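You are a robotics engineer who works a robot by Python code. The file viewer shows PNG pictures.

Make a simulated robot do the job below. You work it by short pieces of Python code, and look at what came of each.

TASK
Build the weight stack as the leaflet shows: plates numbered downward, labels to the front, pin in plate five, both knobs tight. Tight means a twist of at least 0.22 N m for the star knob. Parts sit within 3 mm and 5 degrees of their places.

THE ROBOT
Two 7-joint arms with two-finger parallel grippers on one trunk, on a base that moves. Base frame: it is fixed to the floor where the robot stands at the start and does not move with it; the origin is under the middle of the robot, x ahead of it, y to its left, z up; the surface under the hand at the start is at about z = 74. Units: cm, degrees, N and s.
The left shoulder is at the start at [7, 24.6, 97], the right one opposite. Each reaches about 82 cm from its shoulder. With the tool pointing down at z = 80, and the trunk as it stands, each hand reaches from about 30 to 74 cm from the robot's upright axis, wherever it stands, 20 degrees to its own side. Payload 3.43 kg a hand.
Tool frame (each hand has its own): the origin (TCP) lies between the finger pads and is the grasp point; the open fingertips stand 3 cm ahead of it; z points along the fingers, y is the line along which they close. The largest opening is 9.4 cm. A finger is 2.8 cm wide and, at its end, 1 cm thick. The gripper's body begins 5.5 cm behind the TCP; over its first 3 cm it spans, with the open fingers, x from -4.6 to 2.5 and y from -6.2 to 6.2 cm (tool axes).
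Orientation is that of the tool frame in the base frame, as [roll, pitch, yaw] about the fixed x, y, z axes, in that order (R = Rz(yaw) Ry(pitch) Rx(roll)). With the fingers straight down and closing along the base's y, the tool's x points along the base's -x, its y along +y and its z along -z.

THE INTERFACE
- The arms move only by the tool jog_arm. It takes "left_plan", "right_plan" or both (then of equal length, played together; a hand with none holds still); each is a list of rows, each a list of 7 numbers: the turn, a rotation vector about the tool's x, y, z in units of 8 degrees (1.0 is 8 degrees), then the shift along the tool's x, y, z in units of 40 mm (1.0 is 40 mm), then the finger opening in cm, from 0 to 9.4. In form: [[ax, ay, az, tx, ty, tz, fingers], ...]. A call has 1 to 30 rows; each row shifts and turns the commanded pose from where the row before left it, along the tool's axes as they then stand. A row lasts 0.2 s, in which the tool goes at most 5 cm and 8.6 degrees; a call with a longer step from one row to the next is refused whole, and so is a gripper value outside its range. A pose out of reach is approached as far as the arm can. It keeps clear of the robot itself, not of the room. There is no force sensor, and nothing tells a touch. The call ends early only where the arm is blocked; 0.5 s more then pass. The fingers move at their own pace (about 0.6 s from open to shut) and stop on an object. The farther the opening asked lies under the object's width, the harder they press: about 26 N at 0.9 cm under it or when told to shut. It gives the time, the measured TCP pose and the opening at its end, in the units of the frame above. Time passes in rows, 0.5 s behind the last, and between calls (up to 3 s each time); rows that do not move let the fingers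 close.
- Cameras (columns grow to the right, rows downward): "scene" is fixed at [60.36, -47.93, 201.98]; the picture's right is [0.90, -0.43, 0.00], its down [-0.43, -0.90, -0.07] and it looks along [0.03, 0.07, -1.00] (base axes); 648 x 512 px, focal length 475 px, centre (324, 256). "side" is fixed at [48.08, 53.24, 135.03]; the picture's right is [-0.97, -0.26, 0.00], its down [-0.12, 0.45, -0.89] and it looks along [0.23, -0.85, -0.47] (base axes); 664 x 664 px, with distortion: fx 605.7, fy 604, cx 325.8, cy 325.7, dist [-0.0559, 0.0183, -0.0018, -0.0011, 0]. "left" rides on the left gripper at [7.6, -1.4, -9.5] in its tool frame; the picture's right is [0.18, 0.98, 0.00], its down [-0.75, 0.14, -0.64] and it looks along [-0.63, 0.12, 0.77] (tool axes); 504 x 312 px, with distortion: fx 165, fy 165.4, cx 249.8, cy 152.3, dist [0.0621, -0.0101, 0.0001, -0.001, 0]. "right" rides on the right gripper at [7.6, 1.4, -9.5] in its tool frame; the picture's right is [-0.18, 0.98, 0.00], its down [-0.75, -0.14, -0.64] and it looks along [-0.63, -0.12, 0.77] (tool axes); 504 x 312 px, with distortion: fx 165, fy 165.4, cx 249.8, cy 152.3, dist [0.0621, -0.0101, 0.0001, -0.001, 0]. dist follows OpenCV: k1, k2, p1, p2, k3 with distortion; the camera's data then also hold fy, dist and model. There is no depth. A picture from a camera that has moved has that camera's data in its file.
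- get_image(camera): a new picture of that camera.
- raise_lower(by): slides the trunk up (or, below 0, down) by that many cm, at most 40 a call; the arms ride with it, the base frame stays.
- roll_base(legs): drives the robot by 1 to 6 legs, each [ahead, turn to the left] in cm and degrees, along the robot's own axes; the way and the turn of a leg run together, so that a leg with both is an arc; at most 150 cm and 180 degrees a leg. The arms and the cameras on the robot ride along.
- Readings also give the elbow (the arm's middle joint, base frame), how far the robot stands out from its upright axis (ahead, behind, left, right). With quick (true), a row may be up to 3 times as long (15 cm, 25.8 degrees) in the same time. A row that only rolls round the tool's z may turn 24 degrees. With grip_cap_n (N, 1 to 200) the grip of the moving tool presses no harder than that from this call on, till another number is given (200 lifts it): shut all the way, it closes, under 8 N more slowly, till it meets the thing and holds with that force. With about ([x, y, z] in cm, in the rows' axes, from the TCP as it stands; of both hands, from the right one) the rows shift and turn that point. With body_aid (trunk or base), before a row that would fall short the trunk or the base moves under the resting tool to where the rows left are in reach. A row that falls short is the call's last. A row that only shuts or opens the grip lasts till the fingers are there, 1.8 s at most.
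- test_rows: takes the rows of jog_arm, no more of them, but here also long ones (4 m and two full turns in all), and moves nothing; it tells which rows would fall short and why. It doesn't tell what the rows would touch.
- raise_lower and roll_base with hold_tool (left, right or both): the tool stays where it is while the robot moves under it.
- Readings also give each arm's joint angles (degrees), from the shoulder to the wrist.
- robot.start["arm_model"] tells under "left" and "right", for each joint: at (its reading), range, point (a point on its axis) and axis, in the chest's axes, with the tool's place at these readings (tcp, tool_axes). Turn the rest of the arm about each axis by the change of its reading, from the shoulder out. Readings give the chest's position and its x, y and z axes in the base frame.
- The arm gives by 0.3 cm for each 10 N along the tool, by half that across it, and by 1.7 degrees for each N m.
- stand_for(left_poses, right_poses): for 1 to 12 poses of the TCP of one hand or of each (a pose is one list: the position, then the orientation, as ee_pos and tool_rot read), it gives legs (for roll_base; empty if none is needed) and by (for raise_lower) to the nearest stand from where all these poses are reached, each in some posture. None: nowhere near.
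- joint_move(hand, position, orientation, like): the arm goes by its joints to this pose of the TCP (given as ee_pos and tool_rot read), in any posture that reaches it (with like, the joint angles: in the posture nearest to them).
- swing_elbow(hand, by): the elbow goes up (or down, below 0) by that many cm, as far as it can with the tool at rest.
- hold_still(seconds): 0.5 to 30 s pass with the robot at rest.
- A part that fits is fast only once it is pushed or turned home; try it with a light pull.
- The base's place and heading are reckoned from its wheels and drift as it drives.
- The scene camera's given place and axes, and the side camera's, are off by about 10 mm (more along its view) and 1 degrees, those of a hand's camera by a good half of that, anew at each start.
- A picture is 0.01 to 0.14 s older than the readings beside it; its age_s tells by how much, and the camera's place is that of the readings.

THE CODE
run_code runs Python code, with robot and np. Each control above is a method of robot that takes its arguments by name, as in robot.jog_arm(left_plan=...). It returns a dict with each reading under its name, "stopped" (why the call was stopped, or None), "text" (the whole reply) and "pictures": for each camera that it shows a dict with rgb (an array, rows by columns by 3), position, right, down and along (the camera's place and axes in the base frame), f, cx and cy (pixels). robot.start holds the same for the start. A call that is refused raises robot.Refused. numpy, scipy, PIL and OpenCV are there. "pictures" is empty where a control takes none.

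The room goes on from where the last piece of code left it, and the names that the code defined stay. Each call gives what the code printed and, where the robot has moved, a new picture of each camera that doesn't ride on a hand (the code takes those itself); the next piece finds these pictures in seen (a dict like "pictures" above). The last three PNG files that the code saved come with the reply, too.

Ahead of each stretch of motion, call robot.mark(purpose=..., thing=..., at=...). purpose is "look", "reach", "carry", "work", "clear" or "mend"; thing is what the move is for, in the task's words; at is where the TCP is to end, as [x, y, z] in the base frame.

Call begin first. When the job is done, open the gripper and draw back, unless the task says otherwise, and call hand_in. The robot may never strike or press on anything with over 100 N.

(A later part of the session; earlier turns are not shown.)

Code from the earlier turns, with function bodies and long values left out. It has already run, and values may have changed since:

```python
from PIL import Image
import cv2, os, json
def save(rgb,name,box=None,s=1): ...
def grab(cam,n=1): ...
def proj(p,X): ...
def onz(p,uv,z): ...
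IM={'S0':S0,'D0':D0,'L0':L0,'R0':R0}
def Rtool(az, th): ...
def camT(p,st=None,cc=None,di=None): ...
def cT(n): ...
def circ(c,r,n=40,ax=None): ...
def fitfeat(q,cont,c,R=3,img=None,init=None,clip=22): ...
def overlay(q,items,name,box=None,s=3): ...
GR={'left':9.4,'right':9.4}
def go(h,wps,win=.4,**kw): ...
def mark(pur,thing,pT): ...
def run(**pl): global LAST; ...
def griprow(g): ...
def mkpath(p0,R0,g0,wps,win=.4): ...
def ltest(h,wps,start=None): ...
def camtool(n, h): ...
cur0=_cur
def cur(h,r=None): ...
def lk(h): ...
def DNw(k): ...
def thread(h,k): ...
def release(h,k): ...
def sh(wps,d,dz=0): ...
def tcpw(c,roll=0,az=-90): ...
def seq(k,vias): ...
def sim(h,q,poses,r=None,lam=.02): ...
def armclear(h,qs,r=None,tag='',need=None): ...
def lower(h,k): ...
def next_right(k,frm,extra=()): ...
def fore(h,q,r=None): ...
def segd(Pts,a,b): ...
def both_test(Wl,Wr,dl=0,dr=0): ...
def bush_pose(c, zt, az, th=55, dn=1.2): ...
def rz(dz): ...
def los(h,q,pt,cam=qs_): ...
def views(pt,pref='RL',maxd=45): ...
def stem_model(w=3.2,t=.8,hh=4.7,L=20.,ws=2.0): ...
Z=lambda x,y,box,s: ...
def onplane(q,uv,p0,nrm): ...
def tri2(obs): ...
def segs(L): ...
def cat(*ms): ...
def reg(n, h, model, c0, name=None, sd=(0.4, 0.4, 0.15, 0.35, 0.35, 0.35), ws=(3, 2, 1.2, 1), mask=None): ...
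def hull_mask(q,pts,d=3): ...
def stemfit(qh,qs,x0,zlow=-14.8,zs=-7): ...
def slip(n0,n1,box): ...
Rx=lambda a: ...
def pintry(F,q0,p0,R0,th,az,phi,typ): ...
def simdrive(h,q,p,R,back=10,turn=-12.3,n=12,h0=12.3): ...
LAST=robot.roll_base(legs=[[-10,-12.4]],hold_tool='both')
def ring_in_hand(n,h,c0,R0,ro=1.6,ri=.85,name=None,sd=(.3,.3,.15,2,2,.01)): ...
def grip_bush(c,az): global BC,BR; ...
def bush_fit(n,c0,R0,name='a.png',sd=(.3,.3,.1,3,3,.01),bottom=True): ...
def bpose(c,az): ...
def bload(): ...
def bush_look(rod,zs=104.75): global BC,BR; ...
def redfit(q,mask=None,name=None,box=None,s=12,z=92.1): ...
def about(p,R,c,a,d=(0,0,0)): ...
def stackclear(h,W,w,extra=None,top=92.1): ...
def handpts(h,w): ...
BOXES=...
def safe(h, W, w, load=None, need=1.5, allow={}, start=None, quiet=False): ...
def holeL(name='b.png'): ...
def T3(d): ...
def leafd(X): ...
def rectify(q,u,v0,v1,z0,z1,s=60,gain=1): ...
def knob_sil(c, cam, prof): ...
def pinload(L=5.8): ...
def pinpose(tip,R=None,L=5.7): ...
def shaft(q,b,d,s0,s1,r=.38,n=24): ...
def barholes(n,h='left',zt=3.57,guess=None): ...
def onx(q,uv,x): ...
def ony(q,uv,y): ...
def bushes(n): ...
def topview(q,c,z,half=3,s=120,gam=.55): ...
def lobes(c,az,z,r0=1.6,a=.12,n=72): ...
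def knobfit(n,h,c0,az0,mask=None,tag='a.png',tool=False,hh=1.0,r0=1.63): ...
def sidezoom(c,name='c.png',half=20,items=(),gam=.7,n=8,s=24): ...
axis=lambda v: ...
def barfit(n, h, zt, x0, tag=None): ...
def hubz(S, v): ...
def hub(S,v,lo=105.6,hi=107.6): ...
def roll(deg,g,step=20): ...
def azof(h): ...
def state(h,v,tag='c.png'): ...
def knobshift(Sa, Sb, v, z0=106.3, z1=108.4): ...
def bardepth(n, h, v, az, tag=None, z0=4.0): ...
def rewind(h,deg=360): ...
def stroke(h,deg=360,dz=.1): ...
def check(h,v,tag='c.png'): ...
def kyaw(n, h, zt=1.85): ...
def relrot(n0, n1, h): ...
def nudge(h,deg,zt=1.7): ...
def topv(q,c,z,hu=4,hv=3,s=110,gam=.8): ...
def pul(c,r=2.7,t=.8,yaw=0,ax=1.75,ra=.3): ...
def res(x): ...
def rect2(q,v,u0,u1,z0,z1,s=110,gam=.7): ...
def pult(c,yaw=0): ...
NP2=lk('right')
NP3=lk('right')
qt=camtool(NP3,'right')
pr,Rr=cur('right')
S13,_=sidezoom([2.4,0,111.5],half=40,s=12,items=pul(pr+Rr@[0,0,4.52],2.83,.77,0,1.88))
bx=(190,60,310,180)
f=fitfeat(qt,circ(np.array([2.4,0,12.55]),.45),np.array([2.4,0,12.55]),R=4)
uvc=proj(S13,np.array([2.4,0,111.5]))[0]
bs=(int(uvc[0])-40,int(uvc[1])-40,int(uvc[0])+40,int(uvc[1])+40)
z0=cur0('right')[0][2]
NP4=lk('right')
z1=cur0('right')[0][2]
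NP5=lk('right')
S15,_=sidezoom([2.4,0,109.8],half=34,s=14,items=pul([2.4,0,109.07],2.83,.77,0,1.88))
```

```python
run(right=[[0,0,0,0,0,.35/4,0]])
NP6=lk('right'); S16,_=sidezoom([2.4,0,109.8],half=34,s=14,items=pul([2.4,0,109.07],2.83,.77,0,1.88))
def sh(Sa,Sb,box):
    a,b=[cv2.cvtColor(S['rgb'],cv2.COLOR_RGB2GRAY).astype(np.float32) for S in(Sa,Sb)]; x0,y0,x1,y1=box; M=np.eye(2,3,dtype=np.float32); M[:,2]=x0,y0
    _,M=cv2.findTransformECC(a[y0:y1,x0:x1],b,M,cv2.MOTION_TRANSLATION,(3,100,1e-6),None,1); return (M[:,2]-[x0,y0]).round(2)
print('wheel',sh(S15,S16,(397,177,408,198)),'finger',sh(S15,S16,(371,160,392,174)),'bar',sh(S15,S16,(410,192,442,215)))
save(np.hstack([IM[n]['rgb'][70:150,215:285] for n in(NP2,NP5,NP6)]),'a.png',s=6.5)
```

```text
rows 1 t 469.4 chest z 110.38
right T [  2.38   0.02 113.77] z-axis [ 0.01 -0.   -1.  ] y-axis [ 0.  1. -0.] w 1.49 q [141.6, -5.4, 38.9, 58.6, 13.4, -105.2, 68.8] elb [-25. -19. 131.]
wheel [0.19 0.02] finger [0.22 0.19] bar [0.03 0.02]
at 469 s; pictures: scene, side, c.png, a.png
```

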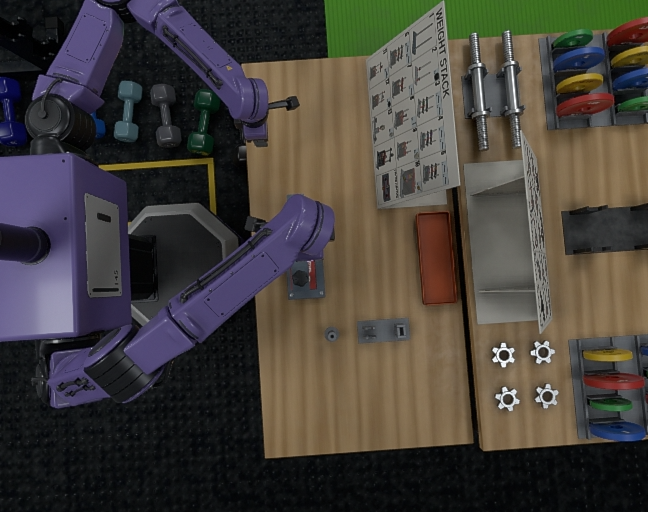

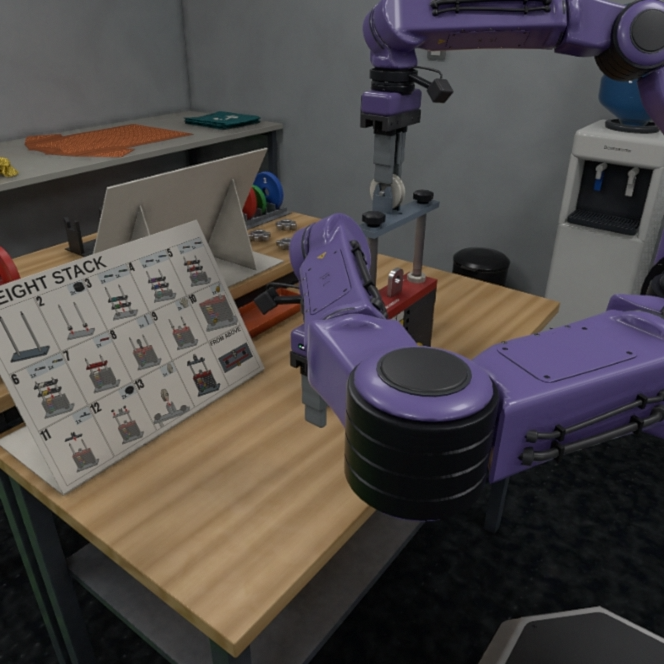

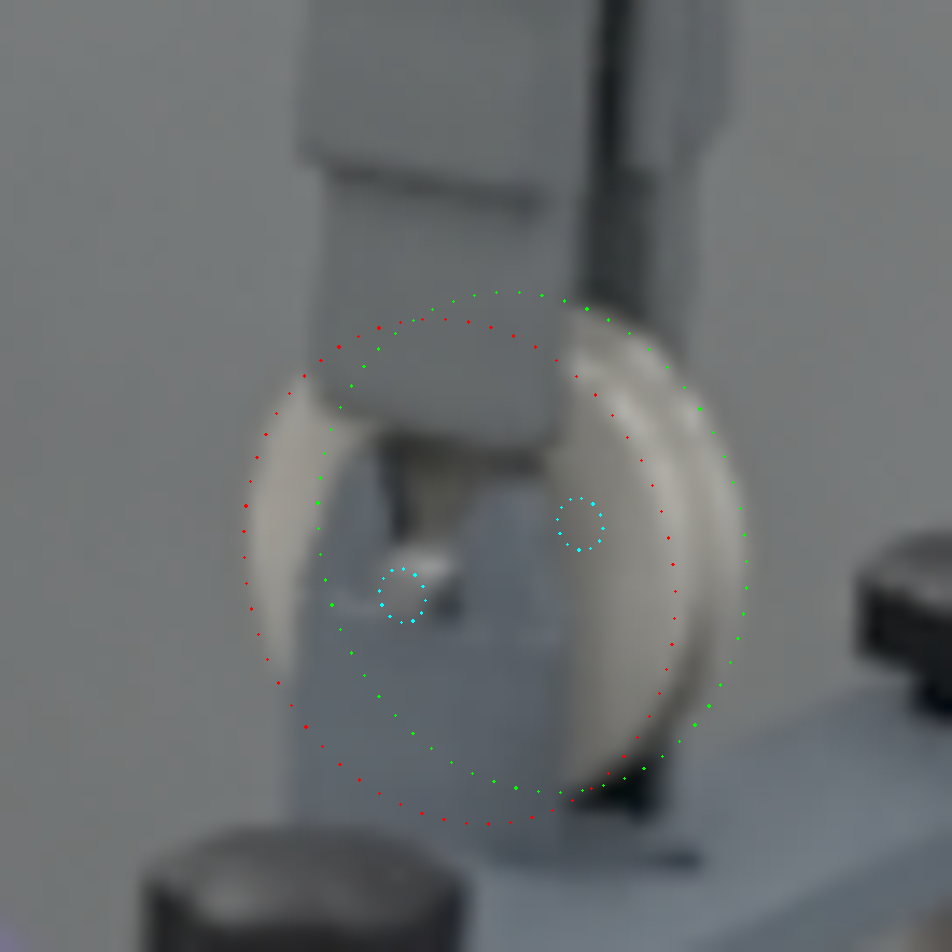

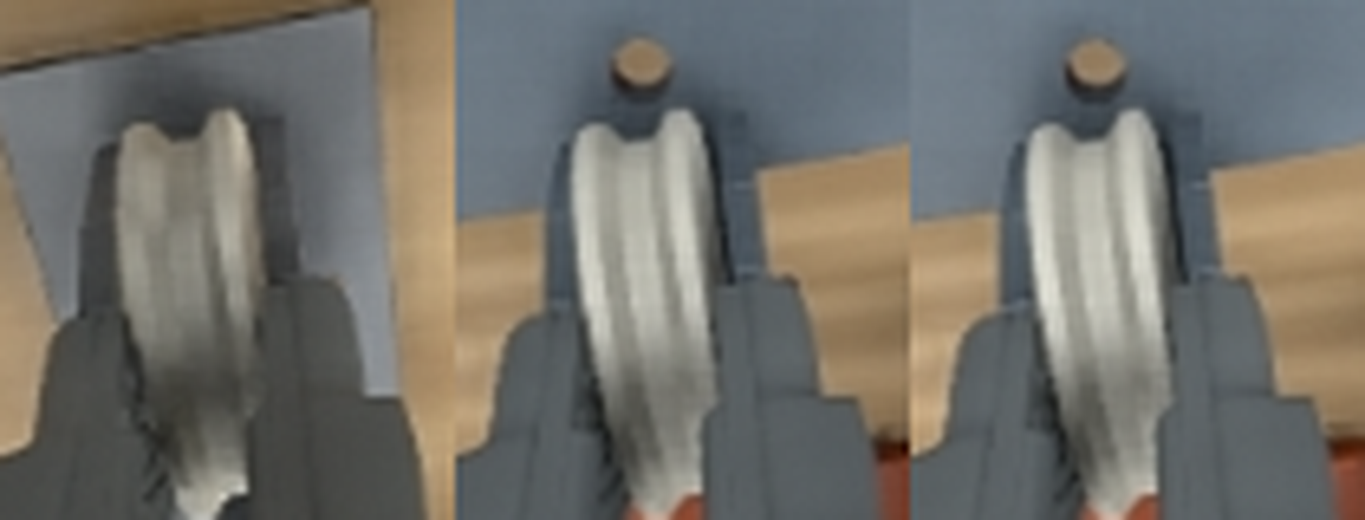

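```python
BOXES['pulley']=([-.45,-.8,106.2],[5.25,.8,111.95])
pr,Rr=cur('right'); qR=np.array(LAST['right_joint angles'])
WR=[(pr+[0,0,3.6],Rr,None,7),(np.array([-1,-.3,118]),Rtool(180,0),None,10),(np.array([-10,-9,116]),Rtool(180,0),5.0,20),(np.array([-15,-13,103]),Rtool(185,0),None,18)]
GR['right']=3.8; safe('right',WR,3.8,need=1.5,allow={'fingers-fork':.2,'fingers-pulley':.7}); assert ltest('right',WR)
ps,gs=mkpath(pr,Rr,3.8,WR); armclear('right',sim('right',qR,ps),need=1.5)
mark('clear','pulley',WR[-1][0])
run(right=[[0,0,0,0,0,-.45/4,0.],[0,0,0,0,0,-.3/4,0.]]+griprow(3.8)+[[0.]*6+[3.8]])
NP7=lk('right'); assert LAST['right_width']>3.4
go('right',WR)
NF=lk('right'); save(IM[NF]['rgb'],'a.png',s=2.6); NFL=lk('left'); save(IM[NFL]['rgb'],'b.png',s=2.6)
S17,_=sidezoom([1,0,108],half=48,s=10,items=pul([2.4,0,109.07],2.83,.77,0,1.88))
```

```text
gaps {'fingers-fork': (0.44, 0), 'fingers-pulley': (0.98, 2)}
right every row is in reach
 arm {} joint margin [  2.  17. 106.  18. 146.  51. 100.] end q [168.  25.  32. 126. -12. -71.  61.] elb [-37. -34. 136.]
rows 4 t 470.4 chest z 110.32
right T [  2.44   0.04 113.77] z-axis [-0. -0. -1.] y-axis [ 0.  1. -0.] w 3.83 q [141.3, -5.6, 38.9, 57.8, 14.4, -106.6, 69.3] elb [-25. -19. 131.]
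rows 14 t 473.7 chest z 110.36
right T [-14.97 -13.06 102.93] z-axis [ 0.01  0.01 -1.  ] y-axis [-0.09  1.    0.01] w 4.98 q [153.5, 40.3, 46.9, 126.4, -25.1, -84.7, 80.5] elb [-33. -41. 131.]
at 474 s; pictures: scene, side, a.png, b.png, c.png
```

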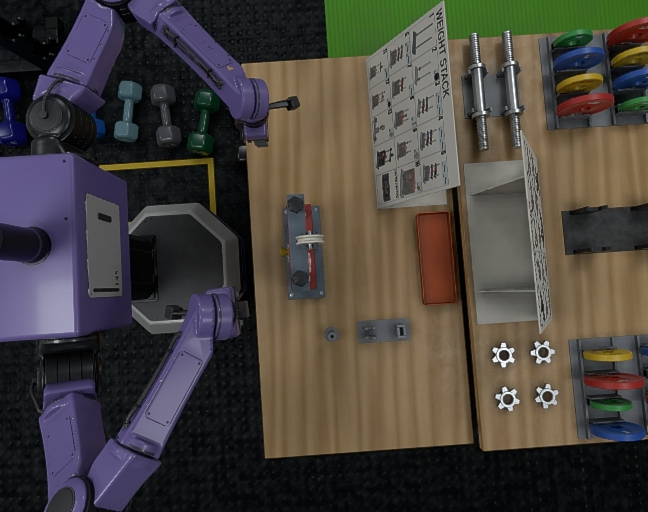

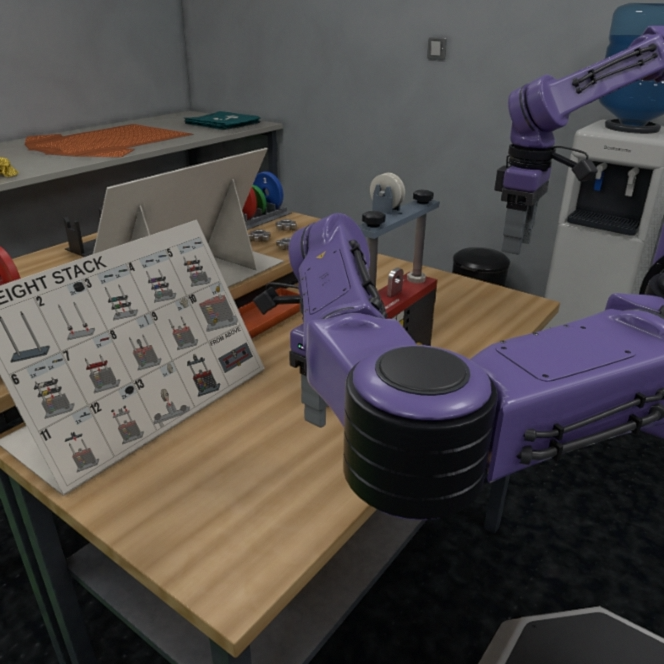

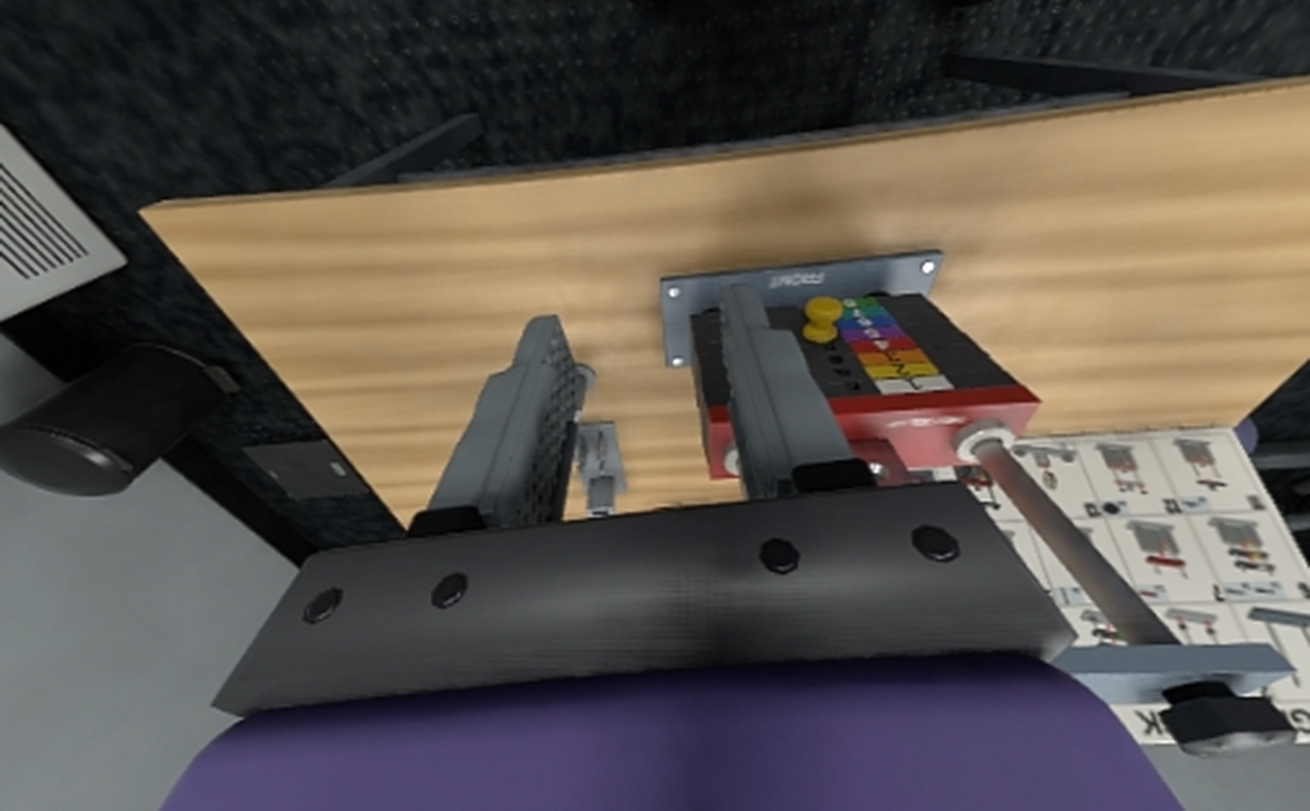

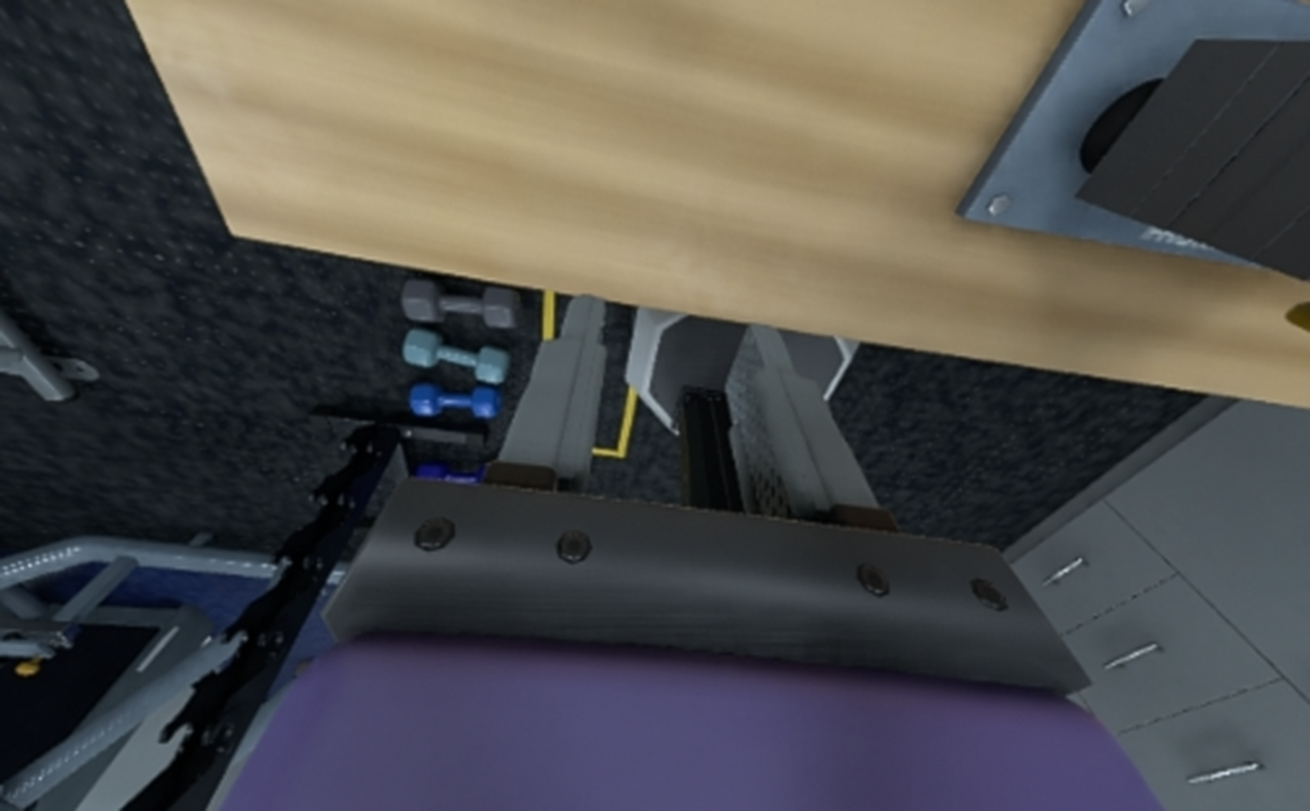

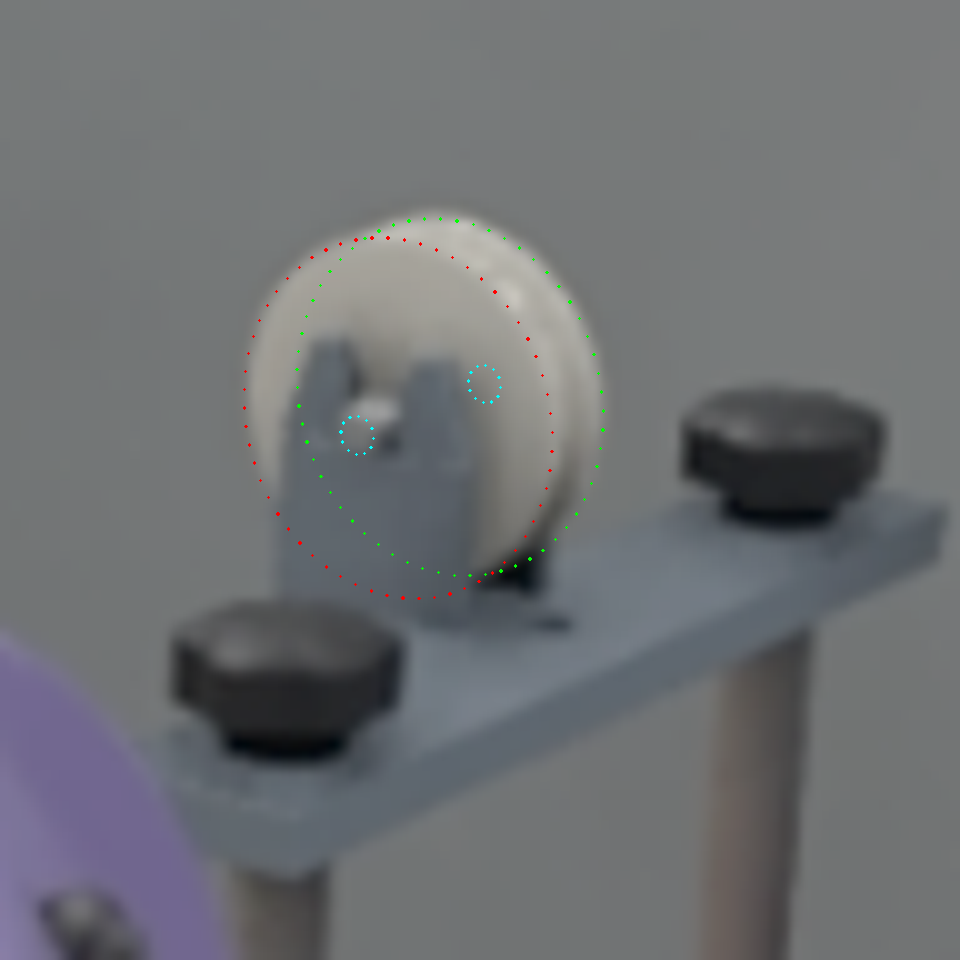

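```python
q=cT(NF); im=rectify(q,-3.0,-10.5,10.5,74,94,s=40,gain=1.4); Sx=camT(grab('side',12)); z=np.array(Image.fromarray(Sx['rgb']).crop((365,255,445,320)).resize((985,800),Image.BICUBIC))
save(np.hstack([im[:800],z[:im.shape[0]]]),'a.png')
C=grab('scene',10); c0=robot.start['pictures']['scene']['rgb']; save(np.hstack([c0[0:480,230:648],C['rgb'][0:480,230:648]]),'b.png',s=1.7)
save(topv(camT(C),[0,0],106,hu=8,hv=14,s=45),'c.png')
```

```text
at 474 s; pictures: a.png, b.png, c.png
```

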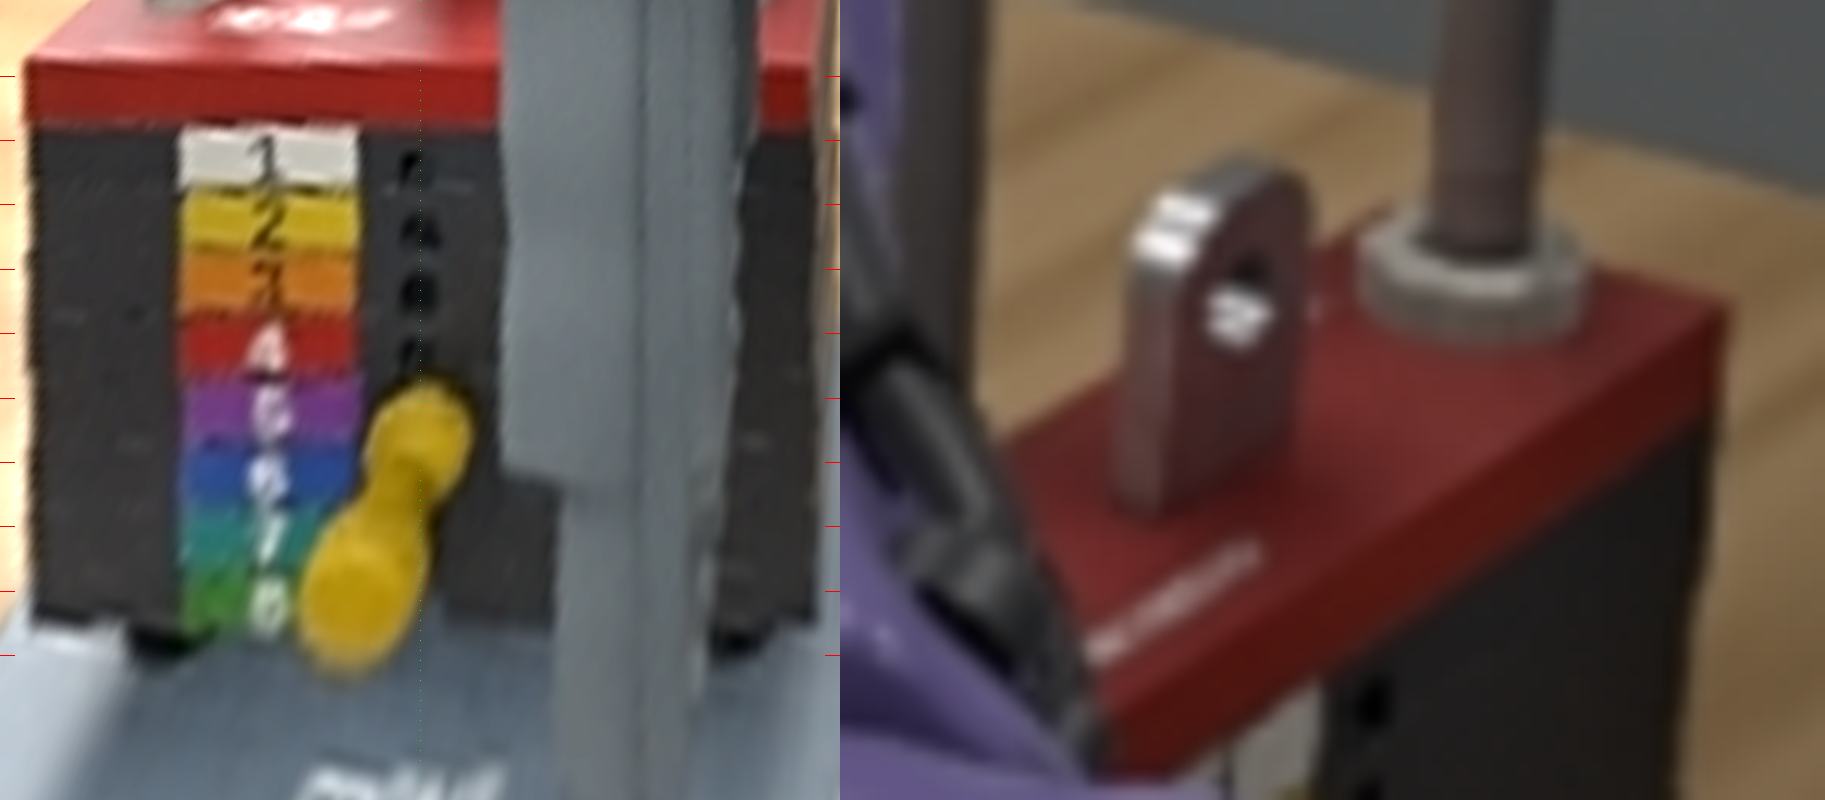

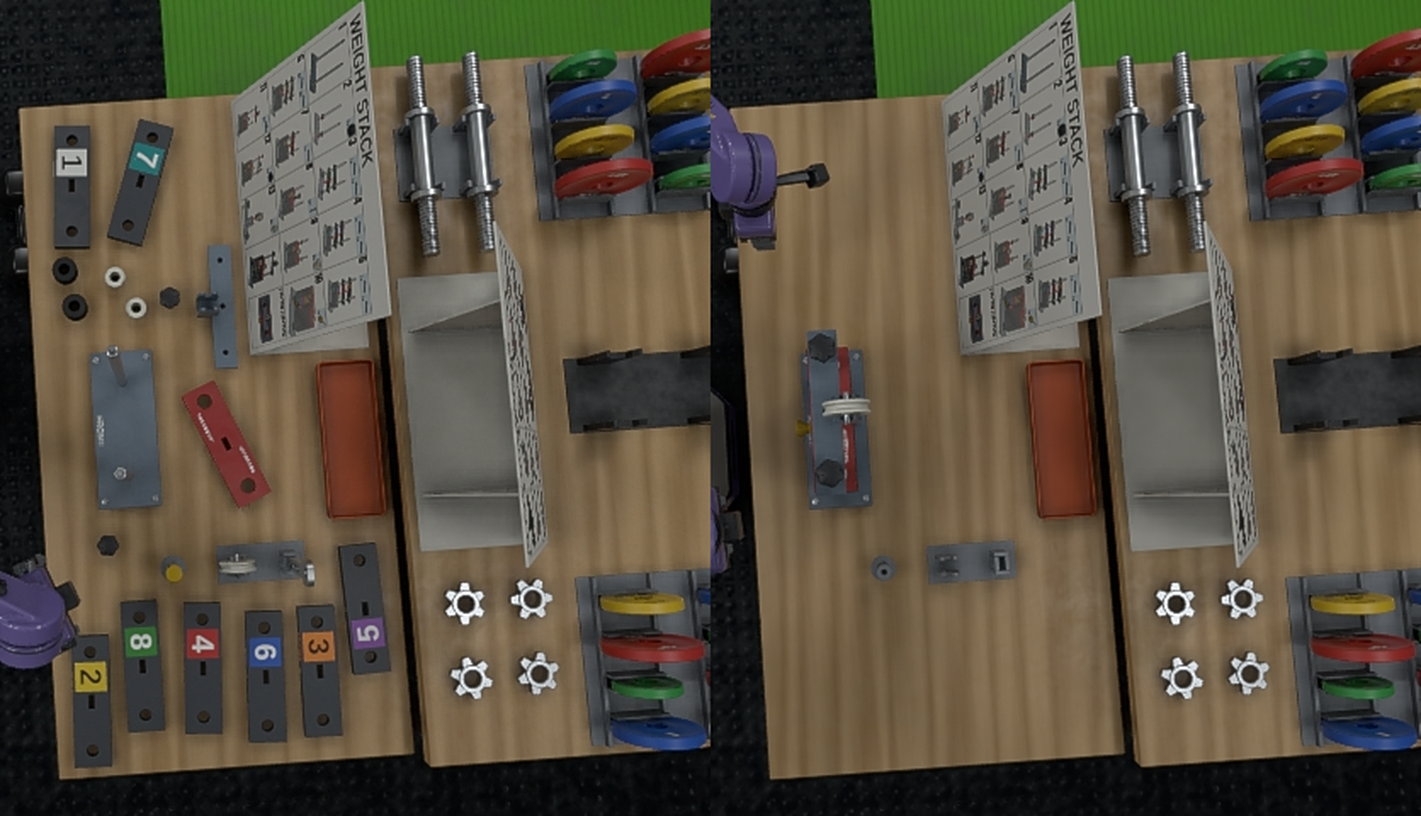

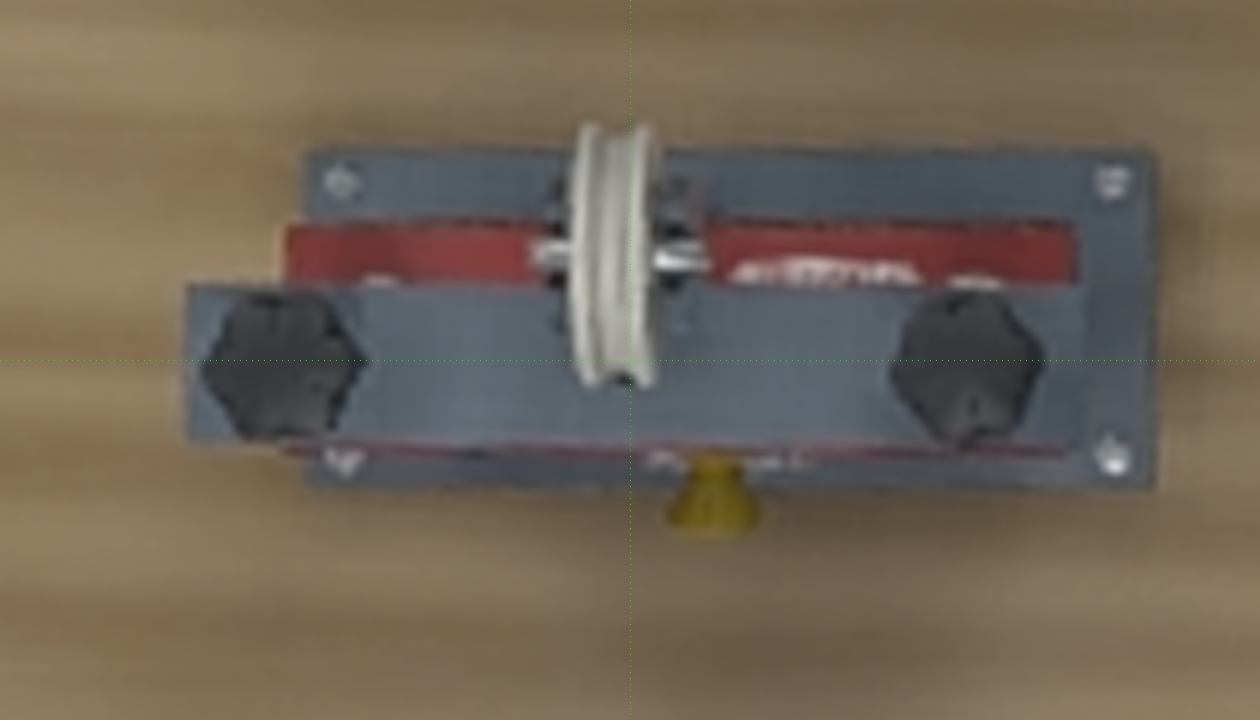

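Request:
hand_in()

```text
Handed in.
```

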